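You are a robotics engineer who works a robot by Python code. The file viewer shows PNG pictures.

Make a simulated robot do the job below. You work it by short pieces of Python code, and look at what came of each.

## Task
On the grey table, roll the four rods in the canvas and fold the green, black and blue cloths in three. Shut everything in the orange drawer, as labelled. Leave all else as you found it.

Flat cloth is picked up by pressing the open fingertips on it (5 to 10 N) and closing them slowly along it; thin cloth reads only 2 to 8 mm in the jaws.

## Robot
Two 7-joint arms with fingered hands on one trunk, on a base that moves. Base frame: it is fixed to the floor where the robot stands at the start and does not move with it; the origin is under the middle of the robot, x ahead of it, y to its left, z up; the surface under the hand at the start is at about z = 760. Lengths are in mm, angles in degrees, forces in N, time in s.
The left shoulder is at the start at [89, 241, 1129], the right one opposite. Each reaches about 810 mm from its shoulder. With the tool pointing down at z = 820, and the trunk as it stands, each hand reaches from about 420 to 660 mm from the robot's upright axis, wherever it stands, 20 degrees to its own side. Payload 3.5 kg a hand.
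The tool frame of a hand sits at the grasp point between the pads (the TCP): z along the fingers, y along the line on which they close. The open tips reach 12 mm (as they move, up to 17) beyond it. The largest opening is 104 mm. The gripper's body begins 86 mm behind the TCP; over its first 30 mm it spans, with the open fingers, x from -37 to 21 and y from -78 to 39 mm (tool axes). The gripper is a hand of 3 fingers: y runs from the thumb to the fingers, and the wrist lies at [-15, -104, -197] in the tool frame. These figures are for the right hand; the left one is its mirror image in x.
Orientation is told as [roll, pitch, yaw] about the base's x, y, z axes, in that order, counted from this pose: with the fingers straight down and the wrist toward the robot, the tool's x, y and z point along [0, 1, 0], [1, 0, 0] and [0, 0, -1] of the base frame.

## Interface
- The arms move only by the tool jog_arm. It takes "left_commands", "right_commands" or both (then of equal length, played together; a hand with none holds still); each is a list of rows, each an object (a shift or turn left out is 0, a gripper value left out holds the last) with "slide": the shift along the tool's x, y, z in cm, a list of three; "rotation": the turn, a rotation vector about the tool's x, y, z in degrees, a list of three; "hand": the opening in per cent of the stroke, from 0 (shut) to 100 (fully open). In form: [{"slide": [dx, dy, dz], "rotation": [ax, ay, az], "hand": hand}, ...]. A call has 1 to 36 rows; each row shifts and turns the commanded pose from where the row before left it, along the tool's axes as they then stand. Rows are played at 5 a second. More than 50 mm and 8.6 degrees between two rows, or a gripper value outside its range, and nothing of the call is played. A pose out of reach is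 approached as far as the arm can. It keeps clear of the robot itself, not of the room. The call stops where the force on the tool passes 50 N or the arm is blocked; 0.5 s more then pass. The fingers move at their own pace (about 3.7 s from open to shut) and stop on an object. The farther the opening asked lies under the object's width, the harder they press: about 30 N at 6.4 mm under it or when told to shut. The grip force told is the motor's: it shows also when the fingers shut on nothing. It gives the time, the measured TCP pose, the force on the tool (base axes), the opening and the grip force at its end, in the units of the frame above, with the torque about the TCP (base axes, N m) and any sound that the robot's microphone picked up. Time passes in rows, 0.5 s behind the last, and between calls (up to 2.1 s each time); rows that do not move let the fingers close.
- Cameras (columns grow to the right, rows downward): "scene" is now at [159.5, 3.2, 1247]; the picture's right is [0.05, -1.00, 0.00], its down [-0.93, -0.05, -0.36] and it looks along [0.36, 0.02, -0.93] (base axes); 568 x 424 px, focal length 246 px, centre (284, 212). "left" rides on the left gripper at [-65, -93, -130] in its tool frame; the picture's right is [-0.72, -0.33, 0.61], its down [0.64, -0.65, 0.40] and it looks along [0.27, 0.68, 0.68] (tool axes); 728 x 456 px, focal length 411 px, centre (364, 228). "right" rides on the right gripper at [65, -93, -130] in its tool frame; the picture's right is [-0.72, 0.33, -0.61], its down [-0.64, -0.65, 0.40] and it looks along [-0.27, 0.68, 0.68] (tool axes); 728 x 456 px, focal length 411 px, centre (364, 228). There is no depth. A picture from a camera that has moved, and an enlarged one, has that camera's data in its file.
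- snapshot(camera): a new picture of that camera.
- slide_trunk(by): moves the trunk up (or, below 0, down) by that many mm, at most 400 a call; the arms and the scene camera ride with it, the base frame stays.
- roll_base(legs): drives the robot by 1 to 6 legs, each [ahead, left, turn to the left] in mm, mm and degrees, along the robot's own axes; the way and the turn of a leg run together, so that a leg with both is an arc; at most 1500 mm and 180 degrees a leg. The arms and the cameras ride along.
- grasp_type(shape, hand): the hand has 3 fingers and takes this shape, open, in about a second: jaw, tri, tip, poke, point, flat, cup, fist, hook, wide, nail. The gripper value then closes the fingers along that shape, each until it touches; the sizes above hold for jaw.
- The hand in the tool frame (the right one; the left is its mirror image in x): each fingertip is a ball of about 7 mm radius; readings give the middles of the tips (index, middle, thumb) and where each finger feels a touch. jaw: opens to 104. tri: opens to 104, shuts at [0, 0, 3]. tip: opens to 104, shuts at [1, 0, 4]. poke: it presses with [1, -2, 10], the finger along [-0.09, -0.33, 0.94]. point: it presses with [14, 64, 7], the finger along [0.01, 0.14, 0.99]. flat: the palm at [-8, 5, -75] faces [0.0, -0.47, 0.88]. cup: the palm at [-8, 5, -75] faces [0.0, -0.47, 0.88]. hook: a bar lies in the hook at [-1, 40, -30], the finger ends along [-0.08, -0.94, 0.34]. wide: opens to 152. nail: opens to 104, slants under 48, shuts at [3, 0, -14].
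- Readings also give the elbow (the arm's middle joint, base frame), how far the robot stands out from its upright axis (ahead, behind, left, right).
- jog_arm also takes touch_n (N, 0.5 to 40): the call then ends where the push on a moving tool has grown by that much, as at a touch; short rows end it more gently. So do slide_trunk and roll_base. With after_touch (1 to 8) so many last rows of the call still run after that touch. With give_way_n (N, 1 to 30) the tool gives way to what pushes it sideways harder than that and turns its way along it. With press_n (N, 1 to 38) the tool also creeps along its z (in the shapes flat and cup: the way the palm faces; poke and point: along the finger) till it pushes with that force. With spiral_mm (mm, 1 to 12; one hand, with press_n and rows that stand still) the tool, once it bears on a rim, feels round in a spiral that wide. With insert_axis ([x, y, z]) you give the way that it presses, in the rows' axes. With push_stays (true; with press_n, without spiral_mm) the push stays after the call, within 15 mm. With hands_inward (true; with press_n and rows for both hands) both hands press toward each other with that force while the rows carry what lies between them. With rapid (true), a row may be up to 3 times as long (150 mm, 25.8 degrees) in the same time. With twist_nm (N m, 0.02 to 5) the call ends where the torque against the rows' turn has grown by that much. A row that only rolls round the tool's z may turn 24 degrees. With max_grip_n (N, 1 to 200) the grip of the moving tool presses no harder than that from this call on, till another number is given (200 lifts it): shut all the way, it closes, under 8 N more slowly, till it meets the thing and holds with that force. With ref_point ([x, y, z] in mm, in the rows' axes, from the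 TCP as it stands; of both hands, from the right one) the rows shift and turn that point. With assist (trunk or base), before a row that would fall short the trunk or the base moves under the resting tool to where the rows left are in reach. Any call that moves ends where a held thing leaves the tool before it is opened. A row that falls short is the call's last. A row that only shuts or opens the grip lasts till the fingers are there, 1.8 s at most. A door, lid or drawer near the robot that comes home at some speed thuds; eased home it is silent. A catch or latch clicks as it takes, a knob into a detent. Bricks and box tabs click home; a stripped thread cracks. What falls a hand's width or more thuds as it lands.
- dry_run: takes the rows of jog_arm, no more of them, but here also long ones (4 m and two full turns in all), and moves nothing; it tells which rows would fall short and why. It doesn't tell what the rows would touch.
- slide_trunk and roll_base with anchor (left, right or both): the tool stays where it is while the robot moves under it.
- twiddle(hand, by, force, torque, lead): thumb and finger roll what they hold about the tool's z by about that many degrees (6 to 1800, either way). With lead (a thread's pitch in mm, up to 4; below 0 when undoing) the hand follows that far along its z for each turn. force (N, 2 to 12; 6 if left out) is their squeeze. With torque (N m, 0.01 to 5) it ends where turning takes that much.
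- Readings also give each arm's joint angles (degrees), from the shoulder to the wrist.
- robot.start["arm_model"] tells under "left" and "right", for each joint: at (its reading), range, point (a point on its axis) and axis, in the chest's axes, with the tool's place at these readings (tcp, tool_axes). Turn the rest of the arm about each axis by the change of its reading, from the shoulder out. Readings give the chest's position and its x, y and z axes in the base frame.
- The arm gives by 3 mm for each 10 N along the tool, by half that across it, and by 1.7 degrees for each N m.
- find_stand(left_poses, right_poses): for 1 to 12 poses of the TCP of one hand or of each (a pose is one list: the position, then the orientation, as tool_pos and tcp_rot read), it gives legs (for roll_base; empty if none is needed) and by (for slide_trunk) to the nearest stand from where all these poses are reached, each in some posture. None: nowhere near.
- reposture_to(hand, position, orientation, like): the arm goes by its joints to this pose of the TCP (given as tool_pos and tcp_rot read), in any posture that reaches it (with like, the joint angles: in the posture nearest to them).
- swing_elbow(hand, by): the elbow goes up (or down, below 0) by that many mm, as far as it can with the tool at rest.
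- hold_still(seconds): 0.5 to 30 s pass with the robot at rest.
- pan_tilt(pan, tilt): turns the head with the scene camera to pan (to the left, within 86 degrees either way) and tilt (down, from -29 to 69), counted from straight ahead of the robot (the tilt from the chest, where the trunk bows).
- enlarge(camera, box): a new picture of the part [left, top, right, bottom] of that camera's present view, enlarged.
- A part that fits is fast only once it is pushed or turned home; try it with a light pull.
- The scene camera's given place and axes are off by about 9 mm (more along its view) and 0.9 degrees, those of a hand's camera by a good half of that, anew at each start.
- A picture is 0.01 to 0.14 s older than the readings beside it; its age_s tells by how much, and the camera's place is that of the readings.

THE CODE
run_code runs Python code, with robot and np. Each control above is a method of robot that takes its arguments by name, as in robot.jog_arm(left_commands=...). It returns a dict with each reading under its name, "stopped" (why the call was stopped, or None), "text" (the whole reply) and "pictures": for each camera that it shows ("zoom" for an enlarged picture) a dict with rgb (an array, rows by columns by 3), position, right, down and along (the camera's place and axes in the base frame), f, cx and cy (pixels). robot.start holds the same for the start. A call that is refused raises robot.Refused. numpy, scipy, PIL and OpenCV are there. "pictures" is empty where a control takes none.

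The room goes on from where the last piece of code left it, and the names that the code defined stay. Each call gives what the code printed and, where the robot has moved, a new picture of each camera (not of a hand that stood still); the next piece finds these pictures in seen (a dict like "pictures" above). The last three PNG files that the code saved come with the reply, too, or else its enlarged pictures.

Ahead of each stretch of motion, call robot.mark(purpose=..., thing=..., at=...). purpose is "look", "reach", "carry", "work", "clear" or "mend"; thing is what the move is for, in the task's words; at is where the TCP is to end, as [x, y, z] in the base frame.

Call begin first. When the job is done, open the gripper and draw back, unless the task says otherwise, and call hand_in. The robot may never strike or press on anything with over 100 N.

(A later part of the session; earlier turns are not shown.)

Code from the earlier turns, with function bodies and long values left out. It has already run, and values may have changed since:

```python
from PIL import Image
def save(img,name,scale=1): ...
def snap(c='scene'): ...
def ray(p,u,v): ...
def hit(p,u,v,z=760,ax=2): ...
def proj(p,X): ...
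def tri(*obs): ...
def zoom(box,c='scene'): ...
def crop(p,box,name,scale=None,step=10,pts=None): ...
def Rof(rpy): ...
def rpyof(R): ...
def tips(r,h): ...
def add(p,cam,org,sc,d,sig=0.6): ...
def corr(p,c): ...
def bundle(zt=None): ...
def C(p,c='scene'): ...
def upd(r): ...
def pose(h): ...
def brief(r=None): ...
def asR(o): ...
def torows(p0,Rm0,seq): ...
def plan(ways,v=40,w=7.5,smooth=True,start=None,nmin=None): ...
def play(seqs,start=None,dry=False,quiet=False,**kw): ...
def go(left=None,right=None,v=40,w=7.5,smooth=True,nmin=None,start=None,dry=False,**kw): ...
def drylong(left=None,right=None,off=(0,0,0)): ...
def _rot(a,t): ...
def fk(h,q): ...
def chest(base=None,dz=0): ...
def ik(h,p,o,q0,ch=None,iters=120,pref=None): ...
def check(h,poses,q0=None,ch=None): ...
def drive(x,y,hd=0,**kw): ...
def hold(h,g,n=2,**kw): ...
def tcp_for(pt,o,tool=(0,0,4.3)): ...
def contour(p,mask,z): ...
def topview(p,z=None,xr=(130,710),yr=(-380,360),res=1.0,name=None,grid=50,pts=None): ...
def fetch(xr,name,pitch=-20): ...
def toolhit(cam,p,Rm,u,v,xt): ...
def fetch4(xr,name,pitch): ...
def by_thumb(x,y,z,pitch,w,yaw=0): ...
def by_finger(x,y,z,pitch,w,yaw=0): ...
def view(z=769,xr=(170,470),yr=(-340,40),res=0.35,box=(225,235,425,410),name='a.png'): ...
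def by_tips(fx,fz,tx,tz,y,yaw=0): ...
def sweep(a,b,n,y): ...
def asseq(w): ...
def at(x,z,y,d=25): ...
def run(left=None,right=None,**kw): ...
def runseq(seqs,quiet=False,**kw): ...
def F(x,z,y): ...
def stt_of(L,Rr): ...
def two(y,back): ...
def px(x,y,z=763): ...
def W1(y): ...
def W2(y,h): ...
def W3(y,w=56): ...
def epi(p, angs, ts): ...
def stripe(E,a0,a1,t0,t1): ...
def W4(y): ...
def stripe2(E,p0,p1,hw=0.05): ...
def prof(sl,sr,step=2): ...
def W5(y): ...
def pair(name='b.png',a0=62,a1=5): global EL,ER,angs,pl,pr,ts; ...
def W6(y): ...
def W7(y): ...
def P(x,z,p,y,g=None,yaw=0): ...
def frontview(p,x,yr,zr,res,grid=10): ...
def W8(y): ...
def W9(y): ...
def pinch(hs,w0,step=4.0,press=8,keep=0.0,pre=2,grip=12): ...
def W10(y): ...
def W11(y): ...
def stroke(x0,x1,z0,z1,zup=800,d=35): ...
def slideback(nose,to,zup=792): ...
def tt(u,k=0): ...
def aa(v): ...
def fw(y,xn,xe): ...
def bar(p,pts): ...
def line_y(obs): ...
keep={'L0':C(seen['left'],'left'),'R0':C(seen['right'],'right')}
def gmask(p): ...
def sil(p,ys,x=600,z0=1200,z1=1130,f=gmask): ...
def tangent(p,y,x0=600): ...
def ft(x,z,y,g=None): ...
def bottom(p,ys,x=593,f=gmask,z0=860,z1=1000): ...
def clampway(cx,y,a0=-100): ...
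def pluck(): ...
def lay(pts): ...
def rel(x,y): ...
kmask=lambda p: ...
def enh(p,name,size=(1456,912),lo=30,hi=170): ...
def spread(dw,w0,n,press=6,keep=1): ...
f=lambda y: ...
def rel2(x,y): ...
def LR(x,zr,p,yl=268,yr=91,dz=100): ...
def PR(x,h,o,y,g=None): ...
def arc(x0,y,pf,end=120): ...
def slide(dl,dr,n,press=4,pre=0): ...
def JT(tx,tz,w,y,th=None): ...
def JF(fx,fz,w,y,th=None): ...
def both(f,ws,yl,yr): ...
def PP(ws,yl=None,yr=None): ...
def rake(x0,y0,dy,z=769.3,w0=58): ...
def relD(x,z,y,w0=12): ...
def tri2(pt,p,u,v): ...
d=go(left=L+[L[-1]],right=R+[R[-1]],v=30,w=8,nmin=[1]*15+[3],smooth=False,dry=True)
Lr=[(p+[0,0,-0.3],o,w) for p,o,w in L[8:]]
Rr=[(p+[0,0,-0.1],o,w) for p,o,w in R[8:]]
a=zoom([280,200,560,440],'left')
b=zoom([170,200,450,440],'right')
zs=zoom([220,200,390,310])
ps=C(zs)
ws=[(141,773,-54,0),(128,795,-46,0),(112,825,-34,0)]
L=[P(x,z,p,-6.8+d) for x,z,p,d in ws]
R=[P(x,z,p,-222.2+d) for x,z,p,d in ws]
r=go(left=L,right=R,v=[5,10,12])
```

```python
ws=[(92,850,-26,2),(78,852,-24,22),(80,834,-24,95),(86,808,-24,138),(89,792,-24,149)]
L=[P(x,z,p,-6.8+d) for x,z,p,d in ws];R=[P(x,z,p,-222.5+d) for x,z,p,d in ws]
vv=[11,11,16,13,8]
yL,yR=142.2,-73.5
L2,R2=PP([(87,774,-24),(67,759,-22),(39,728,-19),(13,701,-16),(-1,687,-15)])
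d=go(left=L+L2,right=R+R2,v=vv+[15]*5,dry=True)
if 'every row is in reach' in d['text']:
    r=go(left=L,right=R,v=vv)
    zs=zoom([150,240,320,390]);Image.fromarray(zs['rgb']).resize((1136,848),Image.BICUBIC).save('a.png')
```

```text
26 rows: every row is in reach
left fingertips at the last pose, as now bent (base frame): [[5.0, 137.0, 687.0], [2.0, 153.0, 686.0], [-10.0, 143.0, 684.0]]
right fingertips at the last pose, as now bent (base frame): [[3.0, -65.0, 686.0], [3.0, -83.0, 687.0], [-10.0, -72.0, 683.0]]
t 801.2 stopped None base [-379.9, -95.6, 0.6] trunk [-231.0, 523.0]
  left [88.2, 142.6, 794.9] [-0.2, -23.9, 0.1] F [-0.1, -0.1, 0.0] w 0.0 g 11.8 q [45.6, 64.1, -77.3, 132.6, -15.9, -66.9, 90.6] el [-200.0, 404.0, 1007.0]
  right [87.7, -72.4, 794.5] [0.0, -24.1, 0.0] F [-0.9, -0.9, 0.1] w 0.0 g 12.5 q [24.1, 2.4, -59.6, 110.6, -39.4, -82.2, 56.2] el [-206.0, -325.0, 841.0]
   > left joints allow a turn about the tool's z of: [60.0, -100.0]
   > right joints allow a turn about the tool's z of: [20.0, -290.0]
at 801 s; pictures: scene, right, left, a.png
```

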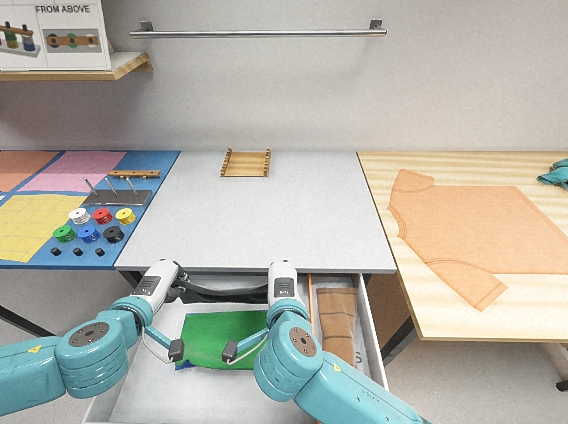

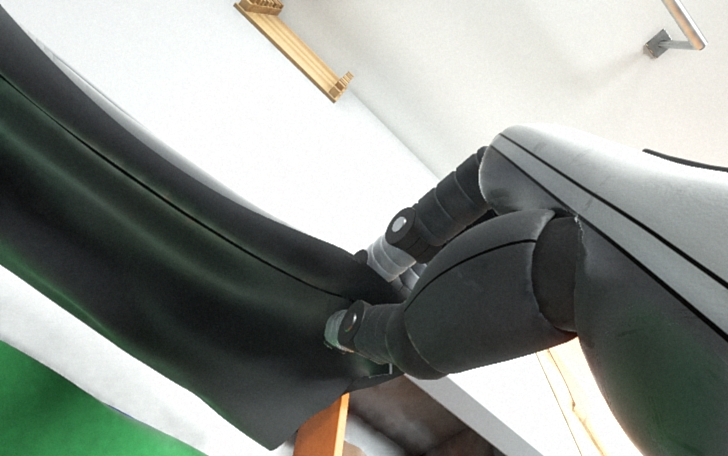

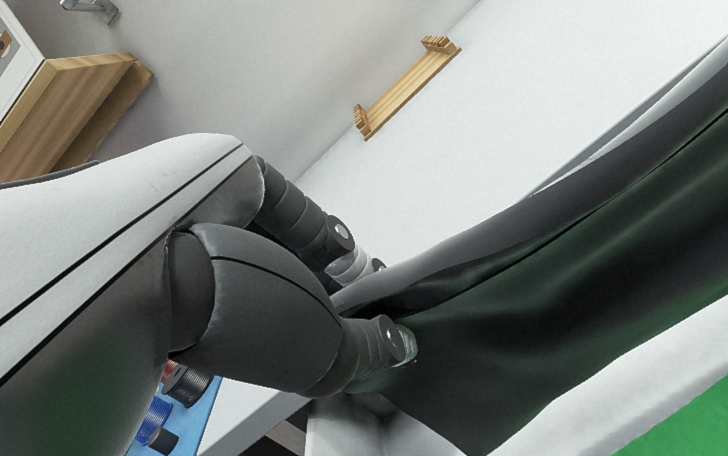

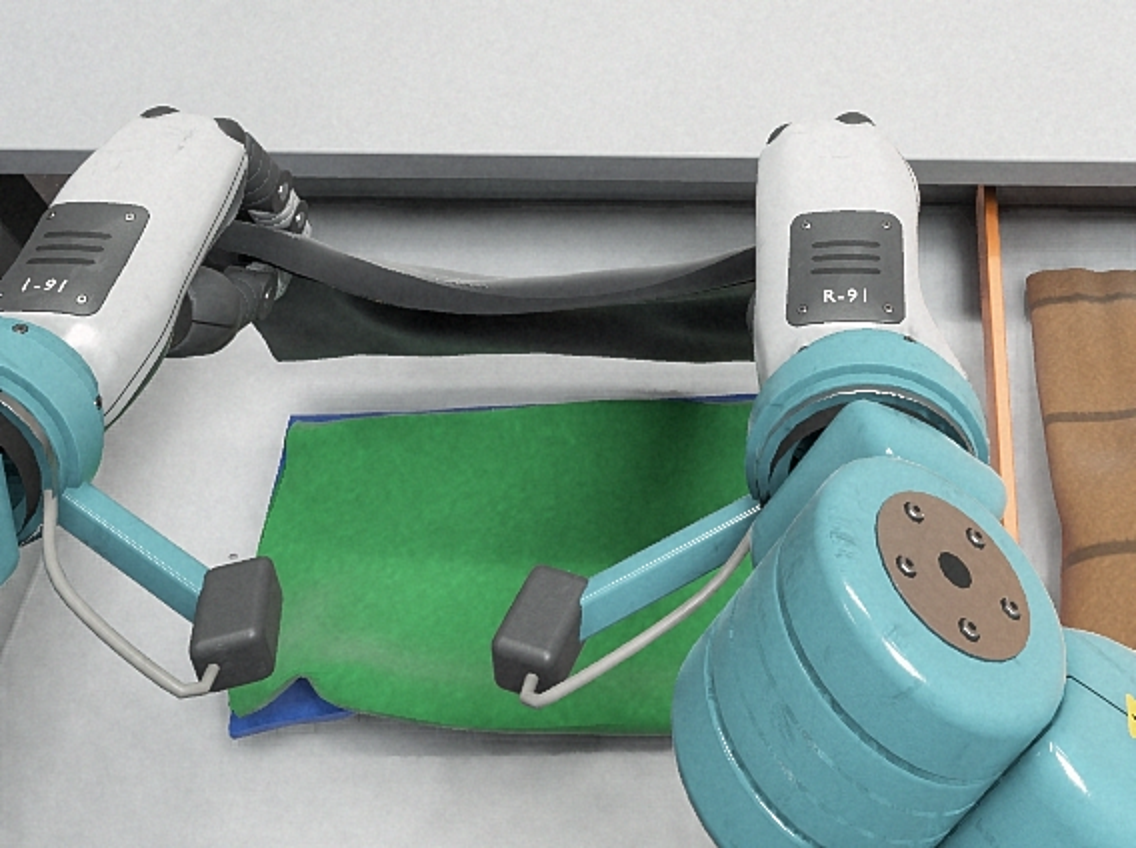

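```python
L2,R2=PP([(85,774,-24),(65,759,-22),(37,728,-19),(12,701,-16),(-2,686,-15)])
r=go(left=L2,right=R2,v=[7,10,12,11,6])
print(tips(r,'left'),tips(r,'right'))
zs=zoom([150,270,320,400]);Image.fromarray(zs['rgb']).resize((1136,848),Image.BICUBIC).save('a.png')
```

```text
t 805.0 stopped None base [-379.8, -95.6, 0.6] trunk [-231.0, 523.0]
  left [-3.4, 142.4, 688.9] [0.1, -14.7, -0.1] F [-0.1, 0.2, -0.1] w 0.0 g 12.3 q [33.0, 61.8, -85.1, 126.7, -27.9, -66.1, 99.0] el [-229.0, 396.0, 978.0]
  right [-2.7, -73.5, 689.0] [0.1, -15.3, 0.0] F [-0.3, -0.4, 0.3] w 0.0 g 12.1 q [12.7, 6.3, -65.4, 105.2, -43.5, -78.3, 67.3] el [-268.0, -344.0, 831.0]
   > left joints allow a turn about the tool's z of: [80.0, -110.0]
   > right joints allow a turn about the tool's z of: [20.0, -290.0]
[[  2.4 136.3 685.6]
 [  0.7 152.1 684.9]
 [-11.1 141.8 682.5]] [[  2.4 -65.9 685.9]
 [  2.6 -83.3 686.5]
 [-10.8 -72.4 682.6]]
at 805 s; pictures: scene, right, left, a.png
```

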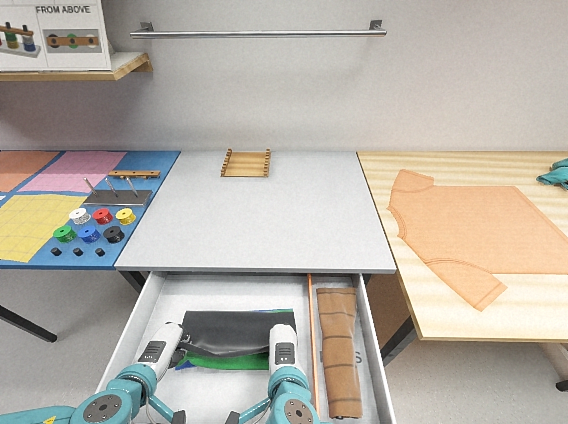

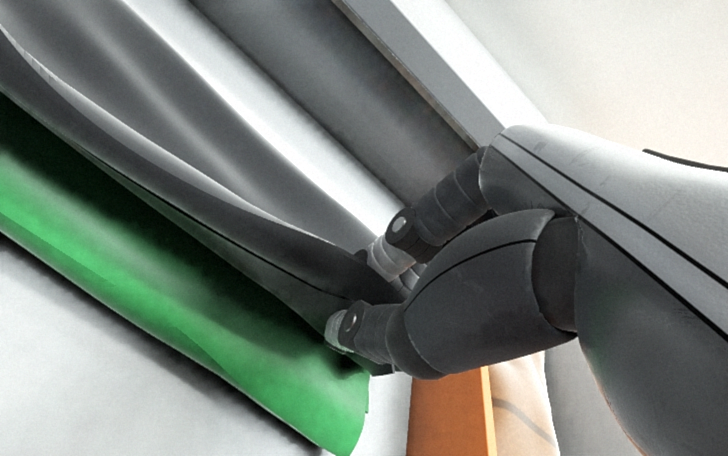

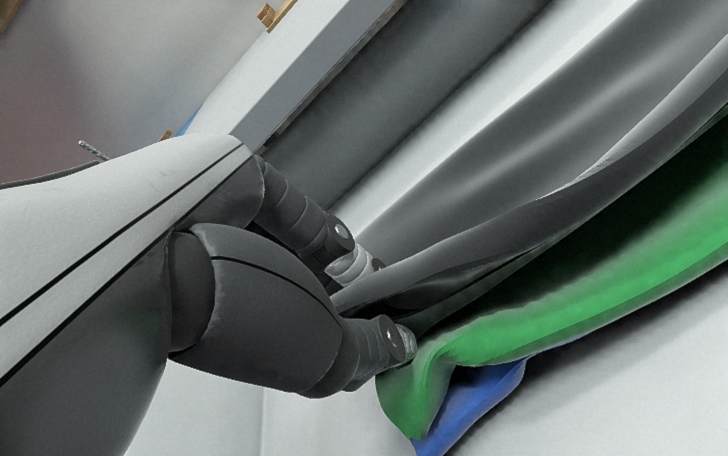

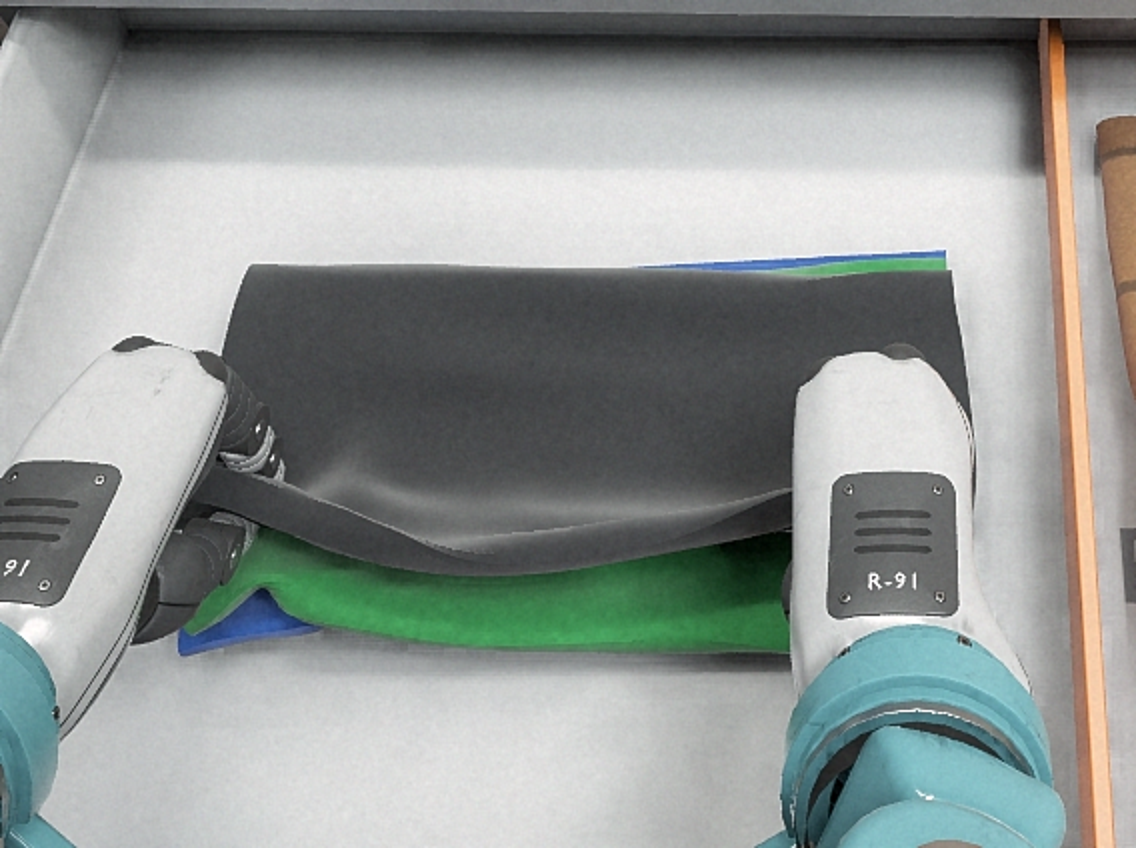

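```python
robot.mark(purpose='clear',thing='black cloth',at=[10,170,810])
def relK(y,dy): return [JF(2,687,12,y,10),JF(1,687.5,44,y,2),JF(-10,684,44,y+dy*.5,1),JF(-21,680,44,y+dy,0),JF(-23,700,44,y+dy,1)]
L=relK(142.3,3)+[P(-5,760,-6,165,40),P(30,810,-12,190,30)]
R=relK(-73.5,0)+[P(-5,760,-6,-110,40),P(30,810,-12,-170,30)]
d=go(left=L,right=R,v=[3,3,5,5,10,24,26],nmin=[2,6,0,0,0,0,0],dry=True)
if 'every row is in reach' in d['text']:
    r=run(left=L,right=R,v=[3,3,5,5,10,24,26],nmin=[2,6,0,0,0,0,0])
    zs=zoom([155,280,325,407]);Image.fromarray(zs['rgb']).resize((1136,848),Image.BICUBIC).save('a.png')
    topview(C(zs),z=672,xr=(-70,130),yr=(-150,210),res=0.33,name='b.png',grid=20)
```

```text
23 rows: every row is in reach
left fingertips at the last pose, as now bent (base frame): [[36.0, 184.0, 810.0], [33.0, 200.0, 809.0], [21.0, 190.0, 807.0]]
right fingertips at the last pose, as now bent (base frame): [[35.0, -162.0, 809.0], [34.0, -180.0, 810.0], [22.0, -169.0, 807.0]]
t 810.5 stopped None base [-379.9, -95.6, 0.6] trunk [-231.0, 523.0]
  left [29.0, 190.0, 813.7] [0.0, -12.2, -0.2] F [-0.7, 0.1, -0.9] w 30.0 g 0.0 q [45.5, 80.4, -73.4, 142.9, 2.0, -61.8, 86.0] el [-244.0, 437.0, 1074.0]
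  right [29.5, -170.8, 812.8] [0.1, -11.7, -0.1] F [-0.4, -0.2, 0.5] w 28.9 g 0.1 q [30.8, 23.1, -61.7, 135.1, -15.6, -101.4, 60.4] el [-178.0, -432.0, 868.0]
   > left joints allow a turn about the tool's z of: [40.0, -10.0]
   > right joints allow a turn about the tool's z of: [40.0, -310.0]
at 810 s; pictures: scene, right, left, a.png, b.png
```

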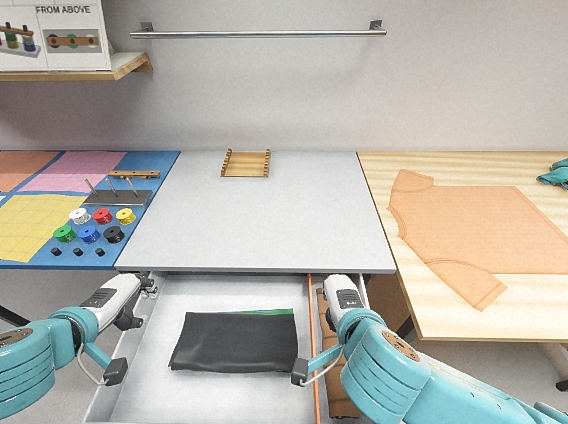

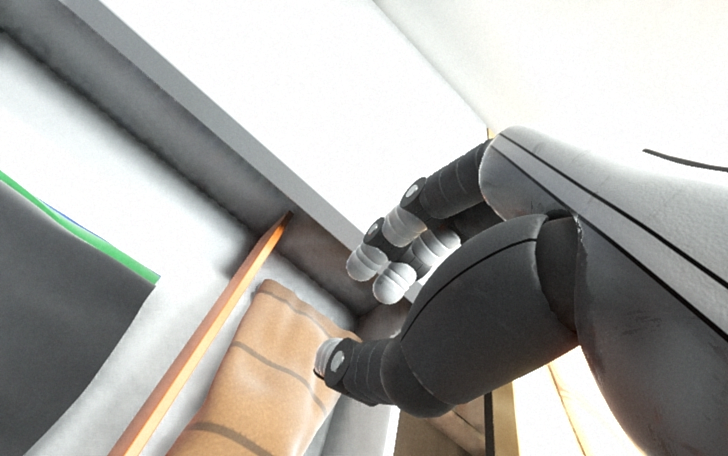

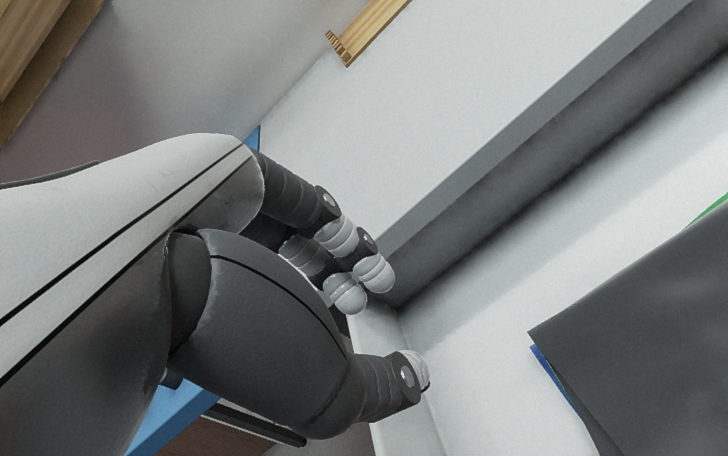

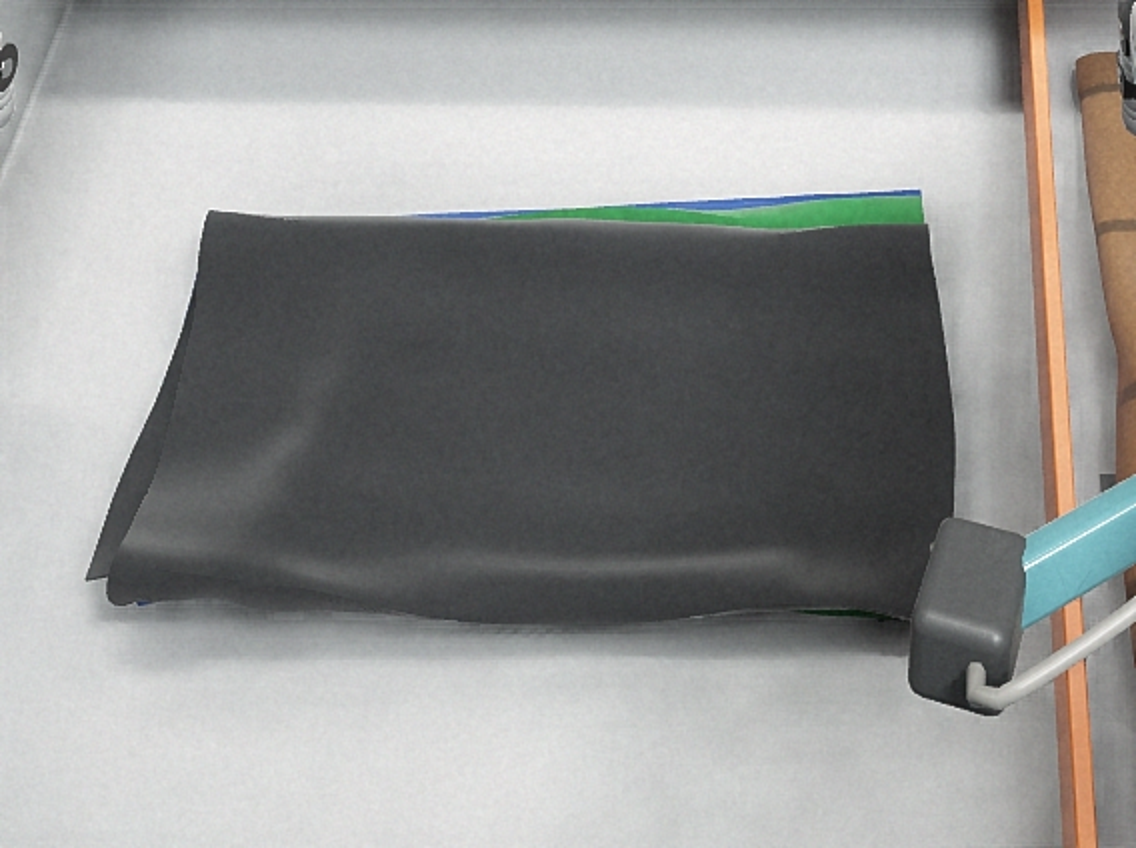

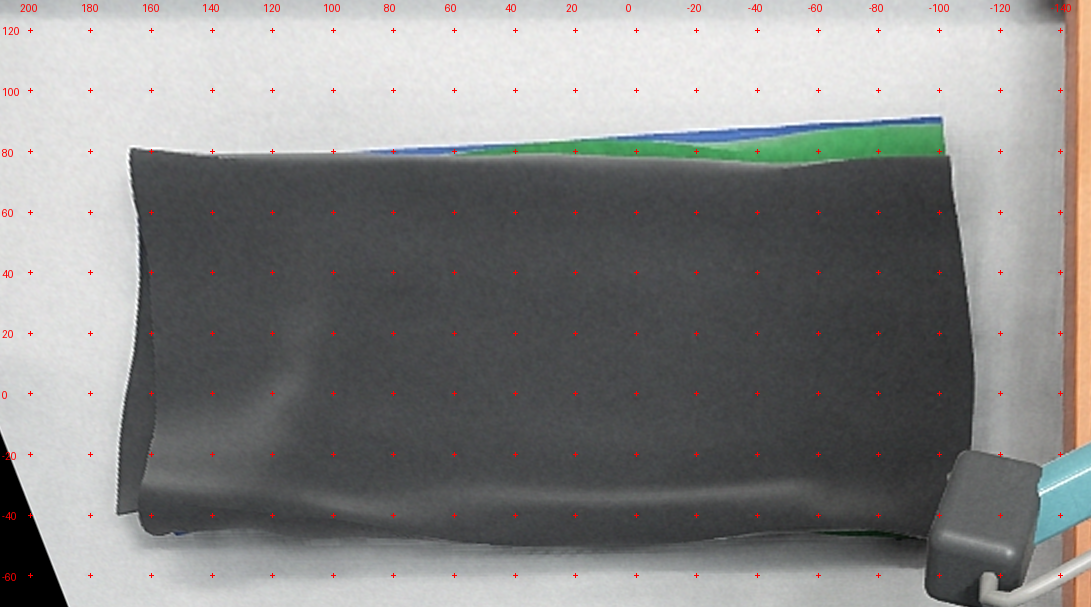

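```python
keep['stackA']=zs
robot.mark(purpose='reach',thing='orange drawer front',at=[-185,-125,672])
r=drive(-628,-40,0);brief()
zs=zoom([190,215,400,345]);Image.fromarray(zs['rgb']).resize((1136,848),Image.BICUBIC).save('a.png')
z2=zoom([200,245,330,315]);Image.fromarray(z2['rgb']).resize((1136,848),Image.BICUBIC).save('b.png');keep['stackB']=z2
```

```text
t 812.6 stopped None base [-630.0, -37.2, 0.1] trunk [-231.0, 523.0]
  left [-223.6, 248.1, 813.8] [0.0, -12.2, -0.3] F [0.1, 0.3, -0.4] w 30.4 g 0.1 q [45.5, 80.4, -73.4, 142.9, 2.1, -61.9, 85.9] el [-495.0, 496.0, 1074.0]
  right [-223.7, -112.4, 813.1] [0.1, -11.7, -0.3] F [-0.5, -0.4, -0.5] w 30.4 g 0.1 q [30.9, 23.0, -61.7, 134.9, -15.6, -101.5, 60.4] el [-432.0, -373.0, 867.0]
at 813 s; pictures: scene, right, left, a.png, b.png
```

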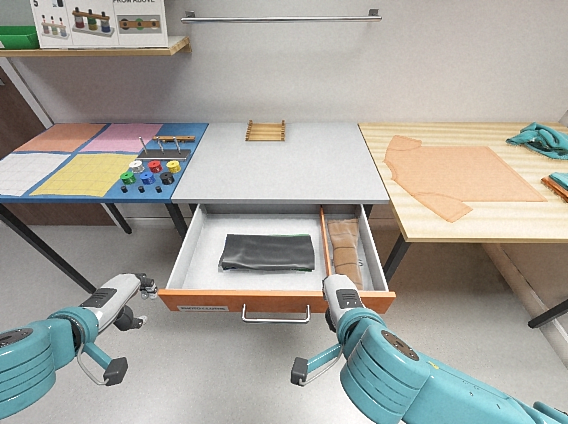

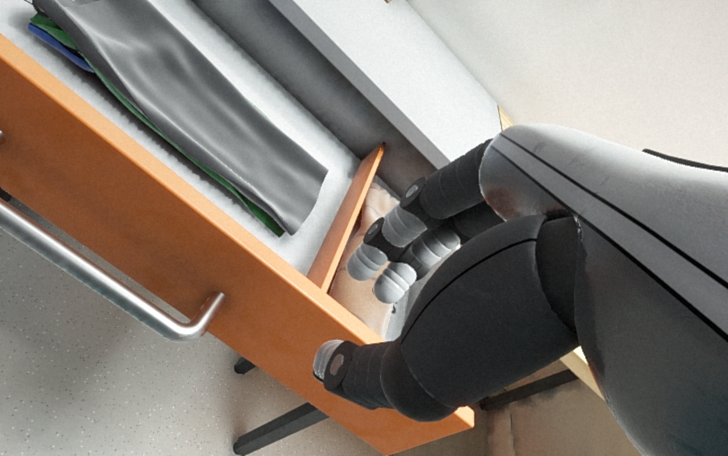

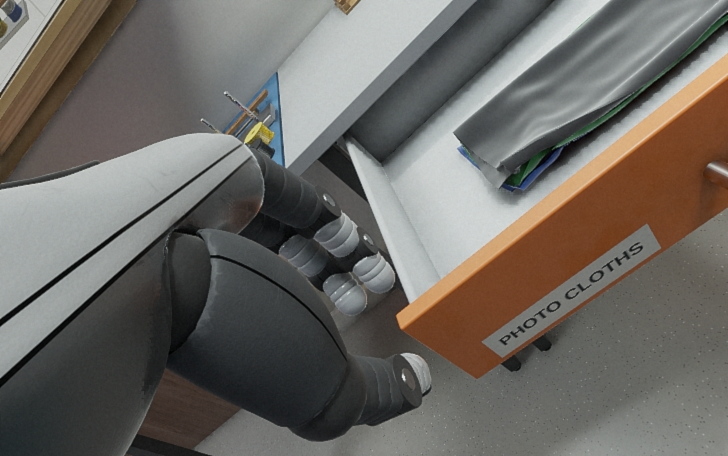

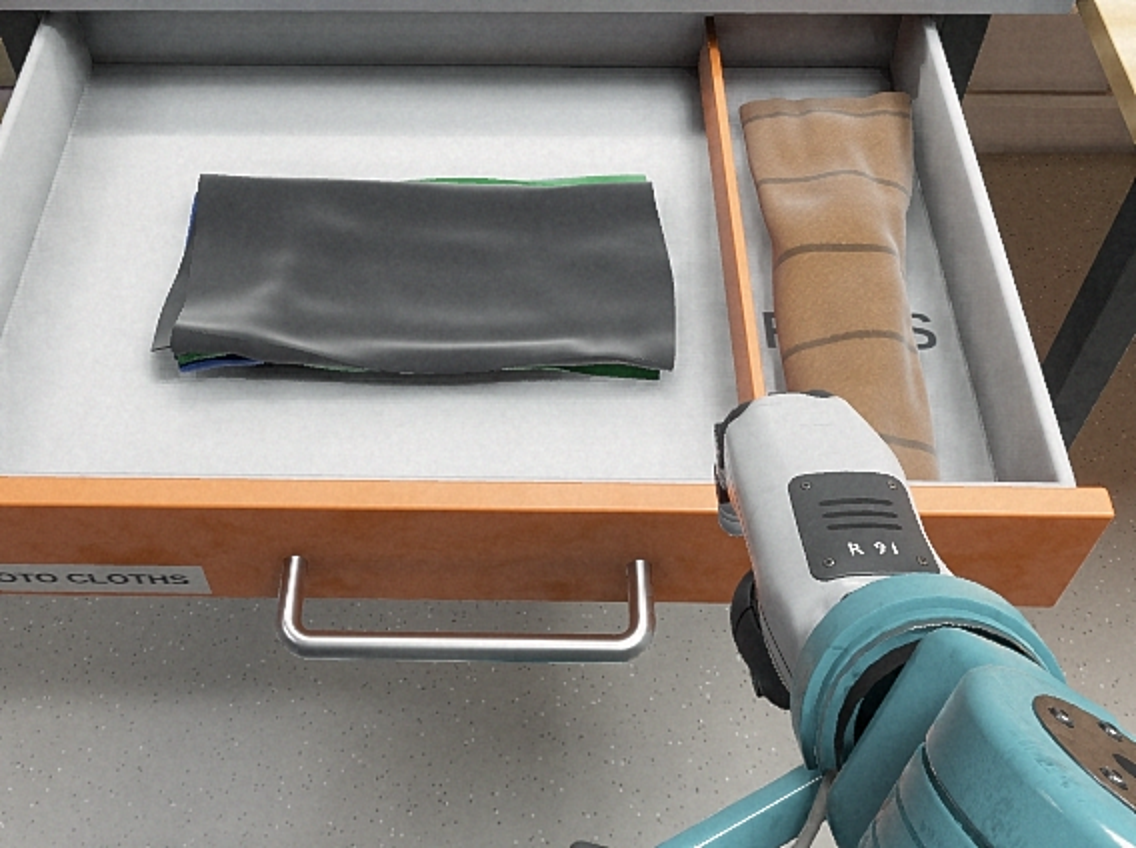

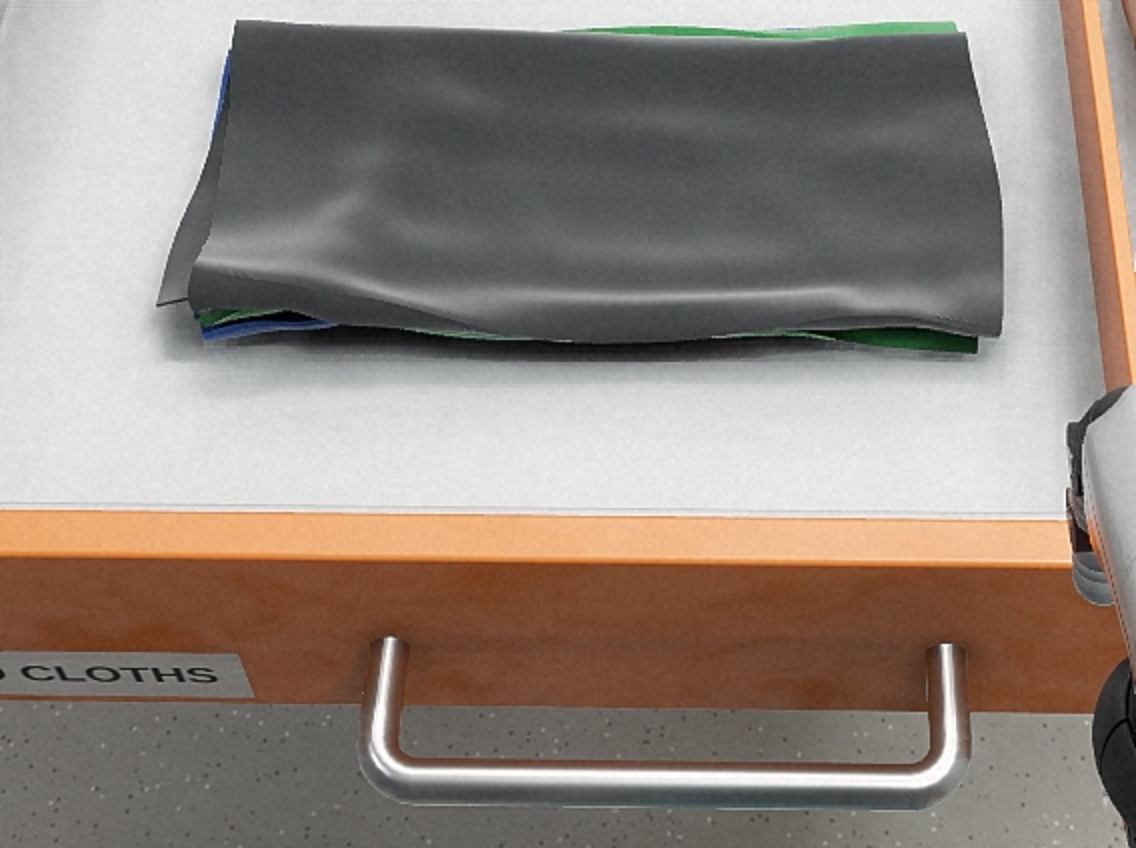

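```python
a=zoom([440,80,640,205],'left');enh(a,'a.png',lo=0,hi=180)
b=zoom([10,0,340,245],'right');enh(b,'b.png',lo=0,hi=230)
pa=C(a,'left');pb=C(b,'right');sB=C(keep['stackB']);sA=C(keep['stackA'])
print('B corner',tri((sA,86/2,580/2),(sB,157/2,305/2)))
print('far left',tri((sA,209/2,211/2),(sB,236/2,20/2)))
print('far right',tri((sA,928/2,225/2),(sB,966/2,33/2)))
print('ridge left',tri((sA,122/2,542/2),(sB,196/2,262/2)))
```

```text
B corner (array([-39.7, 171.3, 672.1]), [array([-0.1, -0.1]), array([0.1, 0. ])])
far left (array([ 78.8, 165. , 676.9]), [array([-0.2, -0.1]), array([0.2, 0.1])])
far right (array([  78.7, -103.5,  670.7]), [array([0.1, 0. ]), array([-0.1, -0. ])])
ridge left (array([-32.2, 157.3, 686.2]), [array([ 0.1, -0. ]), array([-0.1, -0. ])])
at 813 s; pictures: a.png, b.png
```

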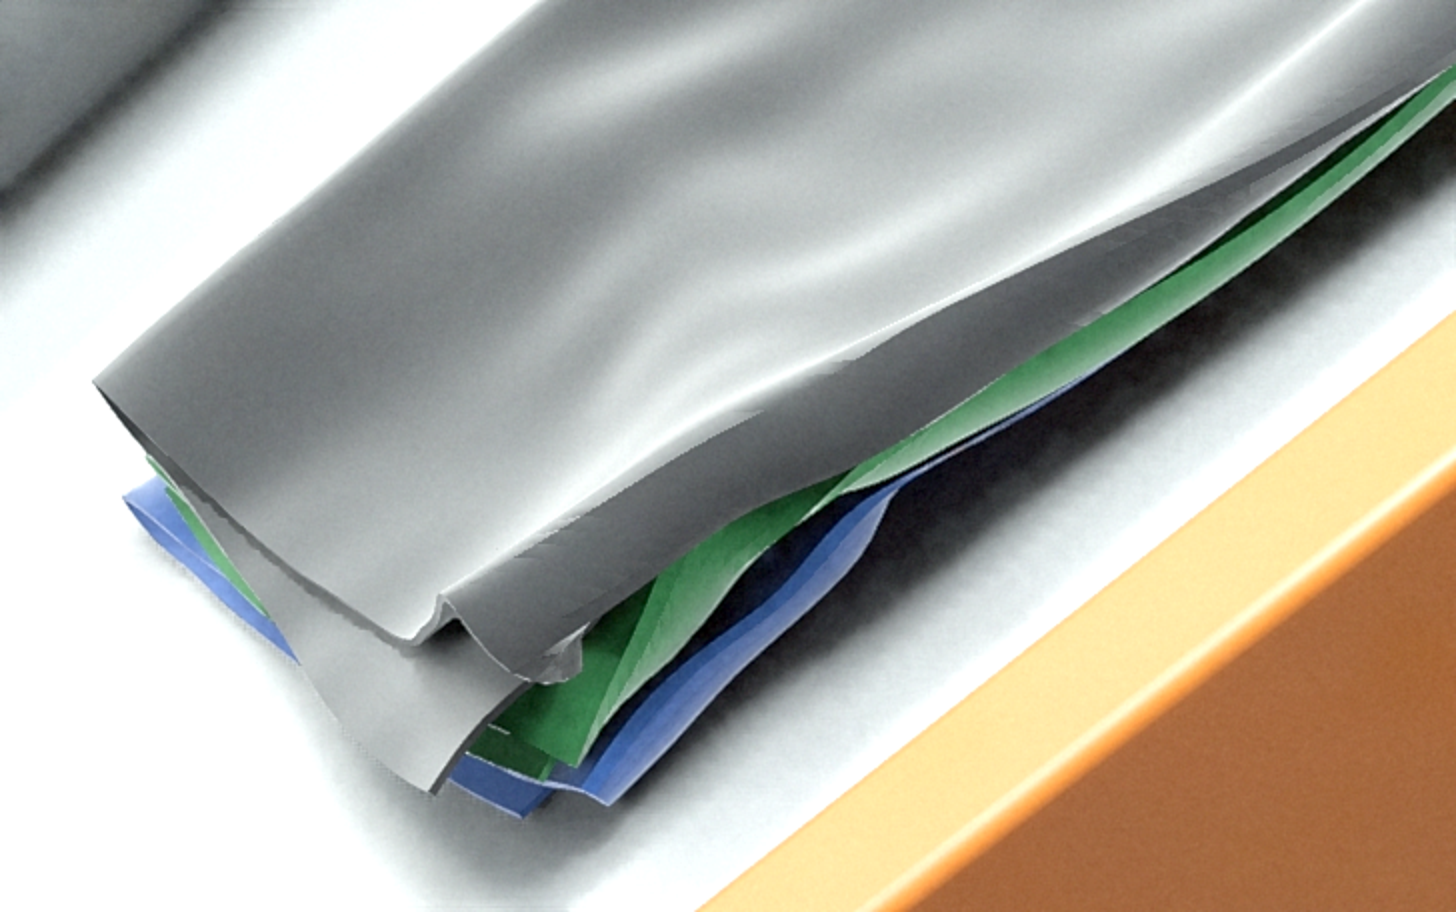

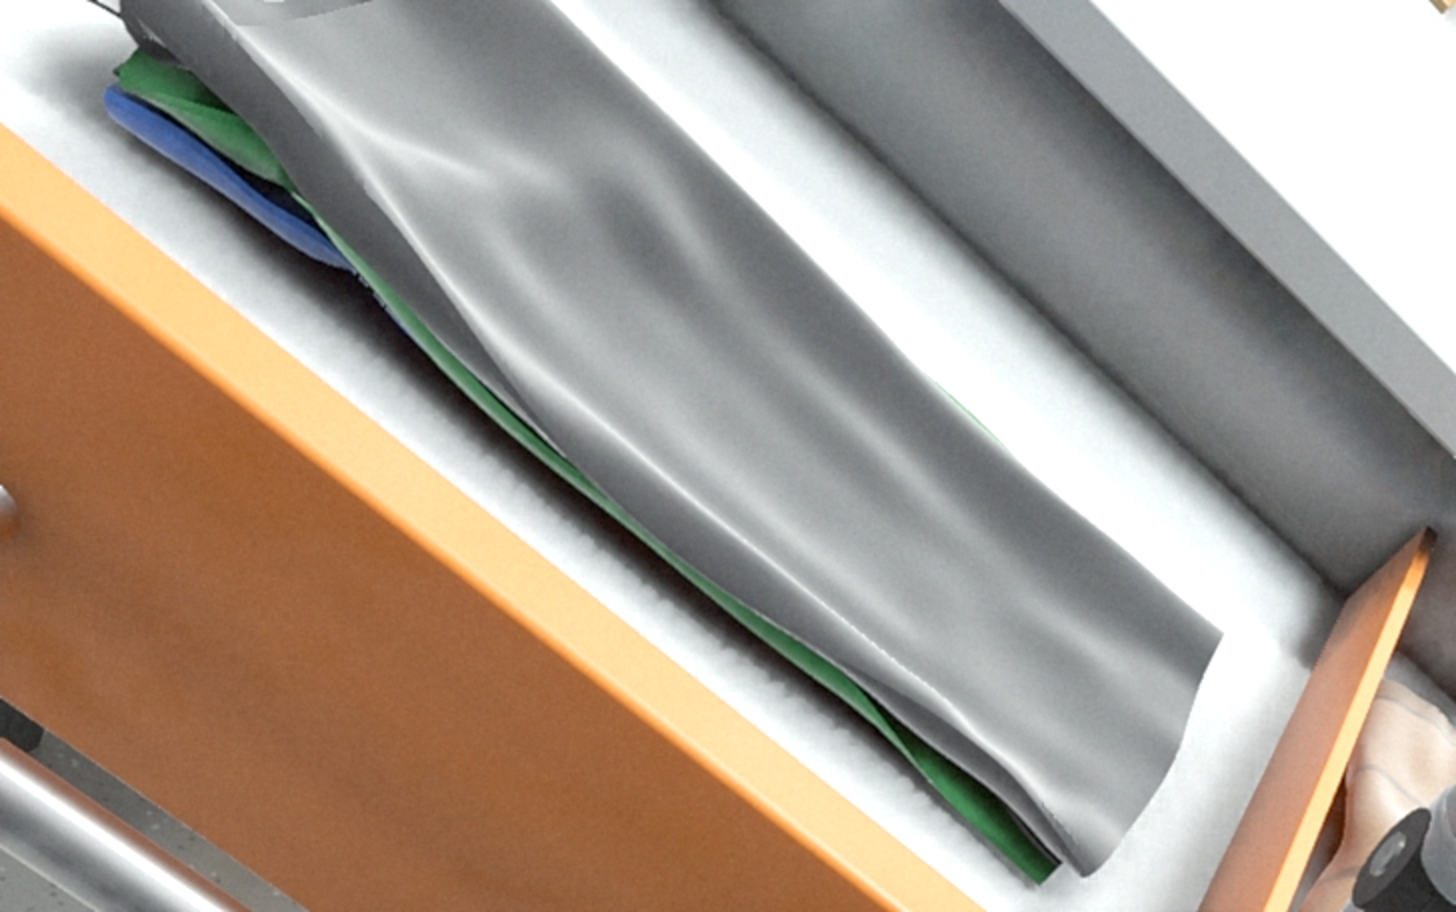

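```python
robot.mark(purpose='reach',thing='orange drawer front',at=[-186,-125,668])
R=[([-230,-120,765],[0,-38,0],2),([-222,-125,700],[0,-64,0],2),([-205,-125,670],[0,-74,0],2),([-186,-125,668],[0,-74,0],2)]
d=go(right=R,v=[26,24,16,8],dry=True)
if 'every row is in reach' in d['text']:
    r=run(right=R,v=[26,24,16,8])
    print(tips(r,'right'))
```

```text
12 rows: every row is in reach
right fingertips at the last pose, as now bent (base frame): [[-176.0, -120.0, 688.0], [-176.0, -137.0, 688.0], [-189.0, -126.0, 645.0]]
t 815.5 stopped None base [-630.5, -37.1, 0.1] trunk [-231.0, 523.0]
  left [-223.9, 248.0, 813.6] [0.0, -12.1, -0.3] F [-0.3, 0.1, -0.3] w 30.4 g 0.0 q [45.5, 80.3, -73.4, 142.8, 2.0, -61.8, 85.9] el [-496.0, 496.0, 1074.0]
  right [-186.5, -124.9, 668.2] [-0.4, -73.9, 0.4] F [-1.2, -0.3, -0.8] w 0.0 g 3.6 q [23.3, 10.1, -83.4, 51.7, -99.7, -91.2, 138.6] el [-476.0, -303.1, 839.0]
   > right joints allow a turn about the tool's z of: [40.0, -280.0]
[[-181.9 -119.4  670.4]
 [-182.5 -136.1  669.2]
 [-185.9 -124.6  660.8]]
at 815 s; pictures: scene, right
```

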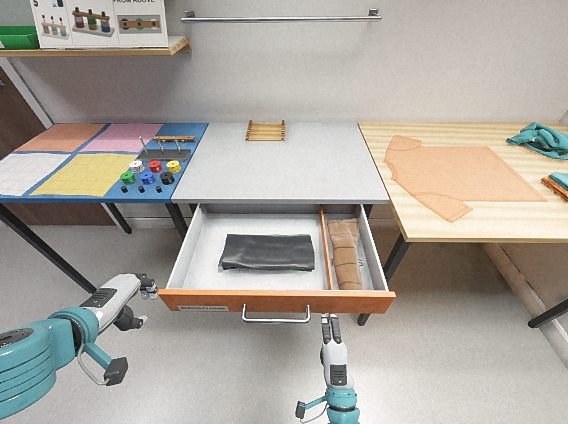

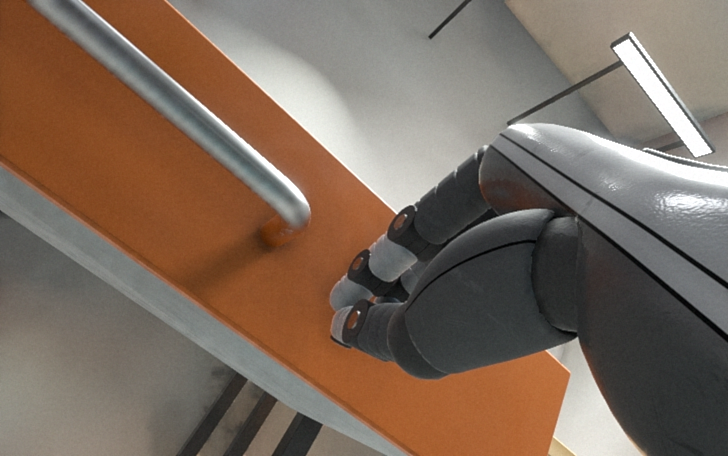

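```python
z3=zoom([305,205,395,300]);Image.fromarray(z3['rgb']).resize((1136,848),Image.BICUBIC).save('a.png')
robot.mark(purpose='work',thing='orange drawer (shut)',at=[172,-125,668])
r=upd(robot.roll_base(legs=[[262,0,0]],touch_n=12));brief()
```

```text
t 827.0 stopped None base [-368.6, -34.3, -0.0] trunk [-231.0, 523.0]
  left [40.4, 249.2, 813.7] [0.0, -12.1, -0.3] F [-0.2, 0.1, 0.1] w 30.4 g 0.1 q [45.5, 80.3, -73.4, 142.9, 2.1, -61.8, 85.9] el [-232.0, 497.0, 1074.0]
  right [77.6, -124.0, 667.8] [-0.6, -73.8, 0.7] F [-1.9, -0.1, -0.4] w 0.0 g 3.5 q [23.3, 10.1, -83.4, 51.7, -99.7, -91.2, 138.6] el [-211.0, -302.0, 839.0]
   > right_touch: [[2.9, 0.8, 7.1], -, -]
at 827 s; pictures: scene, right, left, a.png
```

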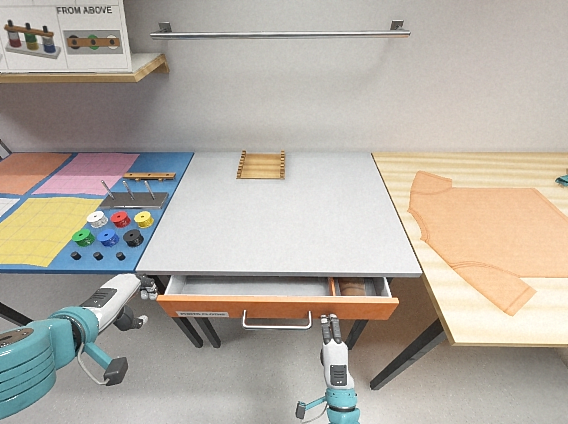

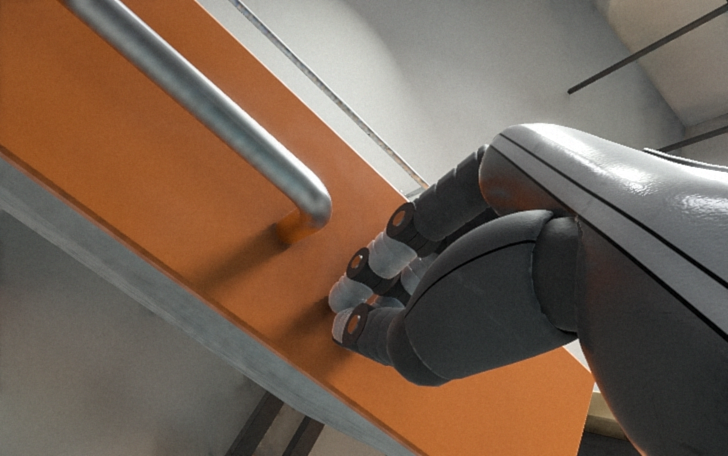

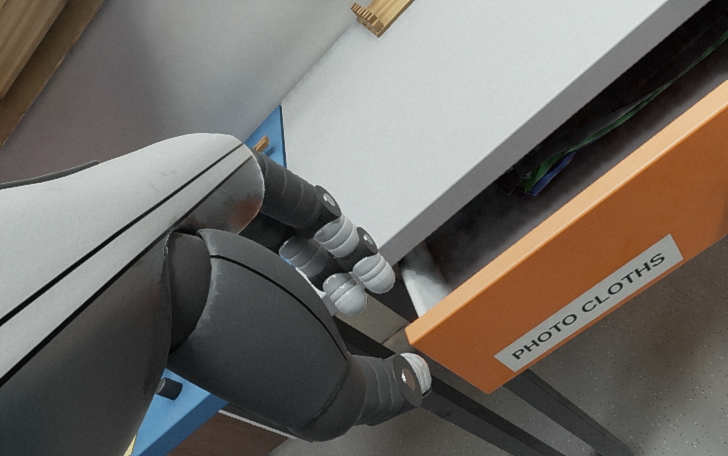

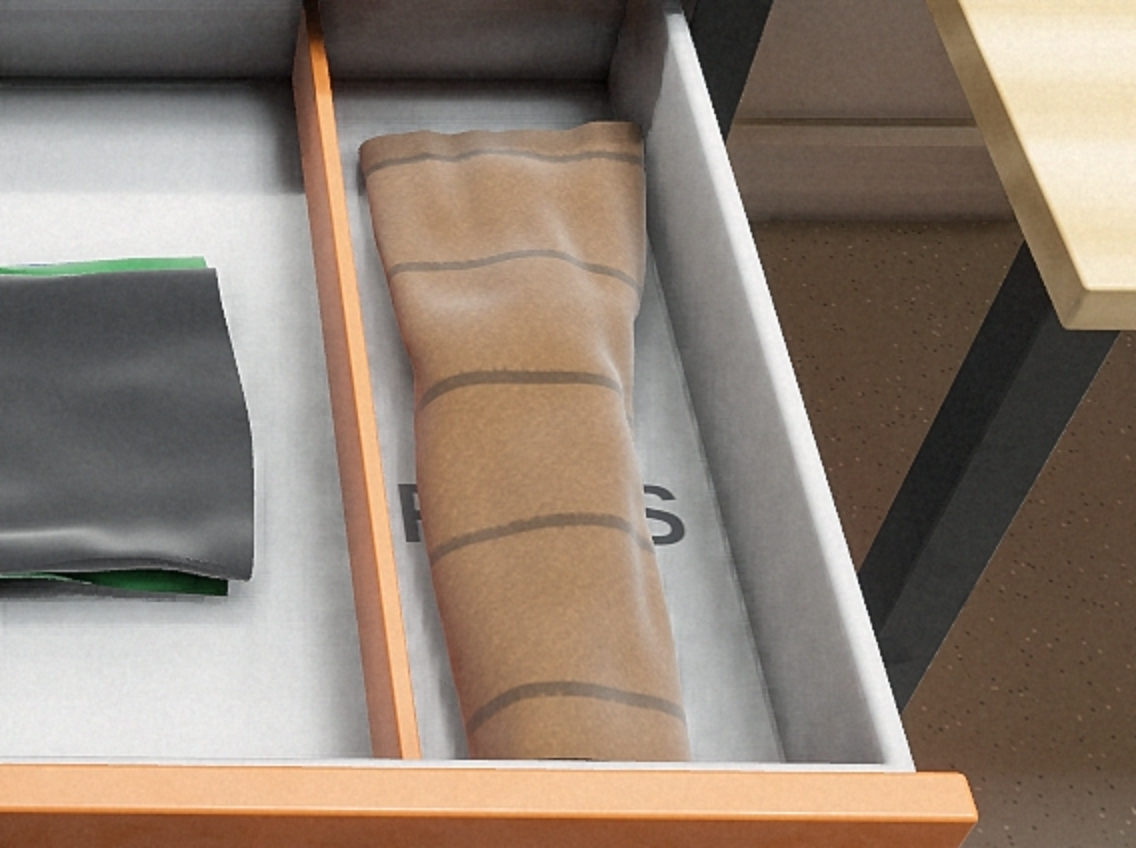

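```python
z3=zoom([320,268,400,305]);enh(z3,'a.png',size=(1136,848),lo=0,hi=200)
pR,RR=pose('right')
d=go(right=[([160,-124,667.5],RR,None),([180,-124,667.5],RR,None)],v=[5,2],dry=True)
```

```text
27 rows: every row is in reach
right fingertips at the last pose, as now bent (base frame): [[183.0, -117.0, 669.0], [183.0, -135.0, 669.0], [180.0, -125.0, 661.0]]
at 827 s; pictures: scene, a.png
```

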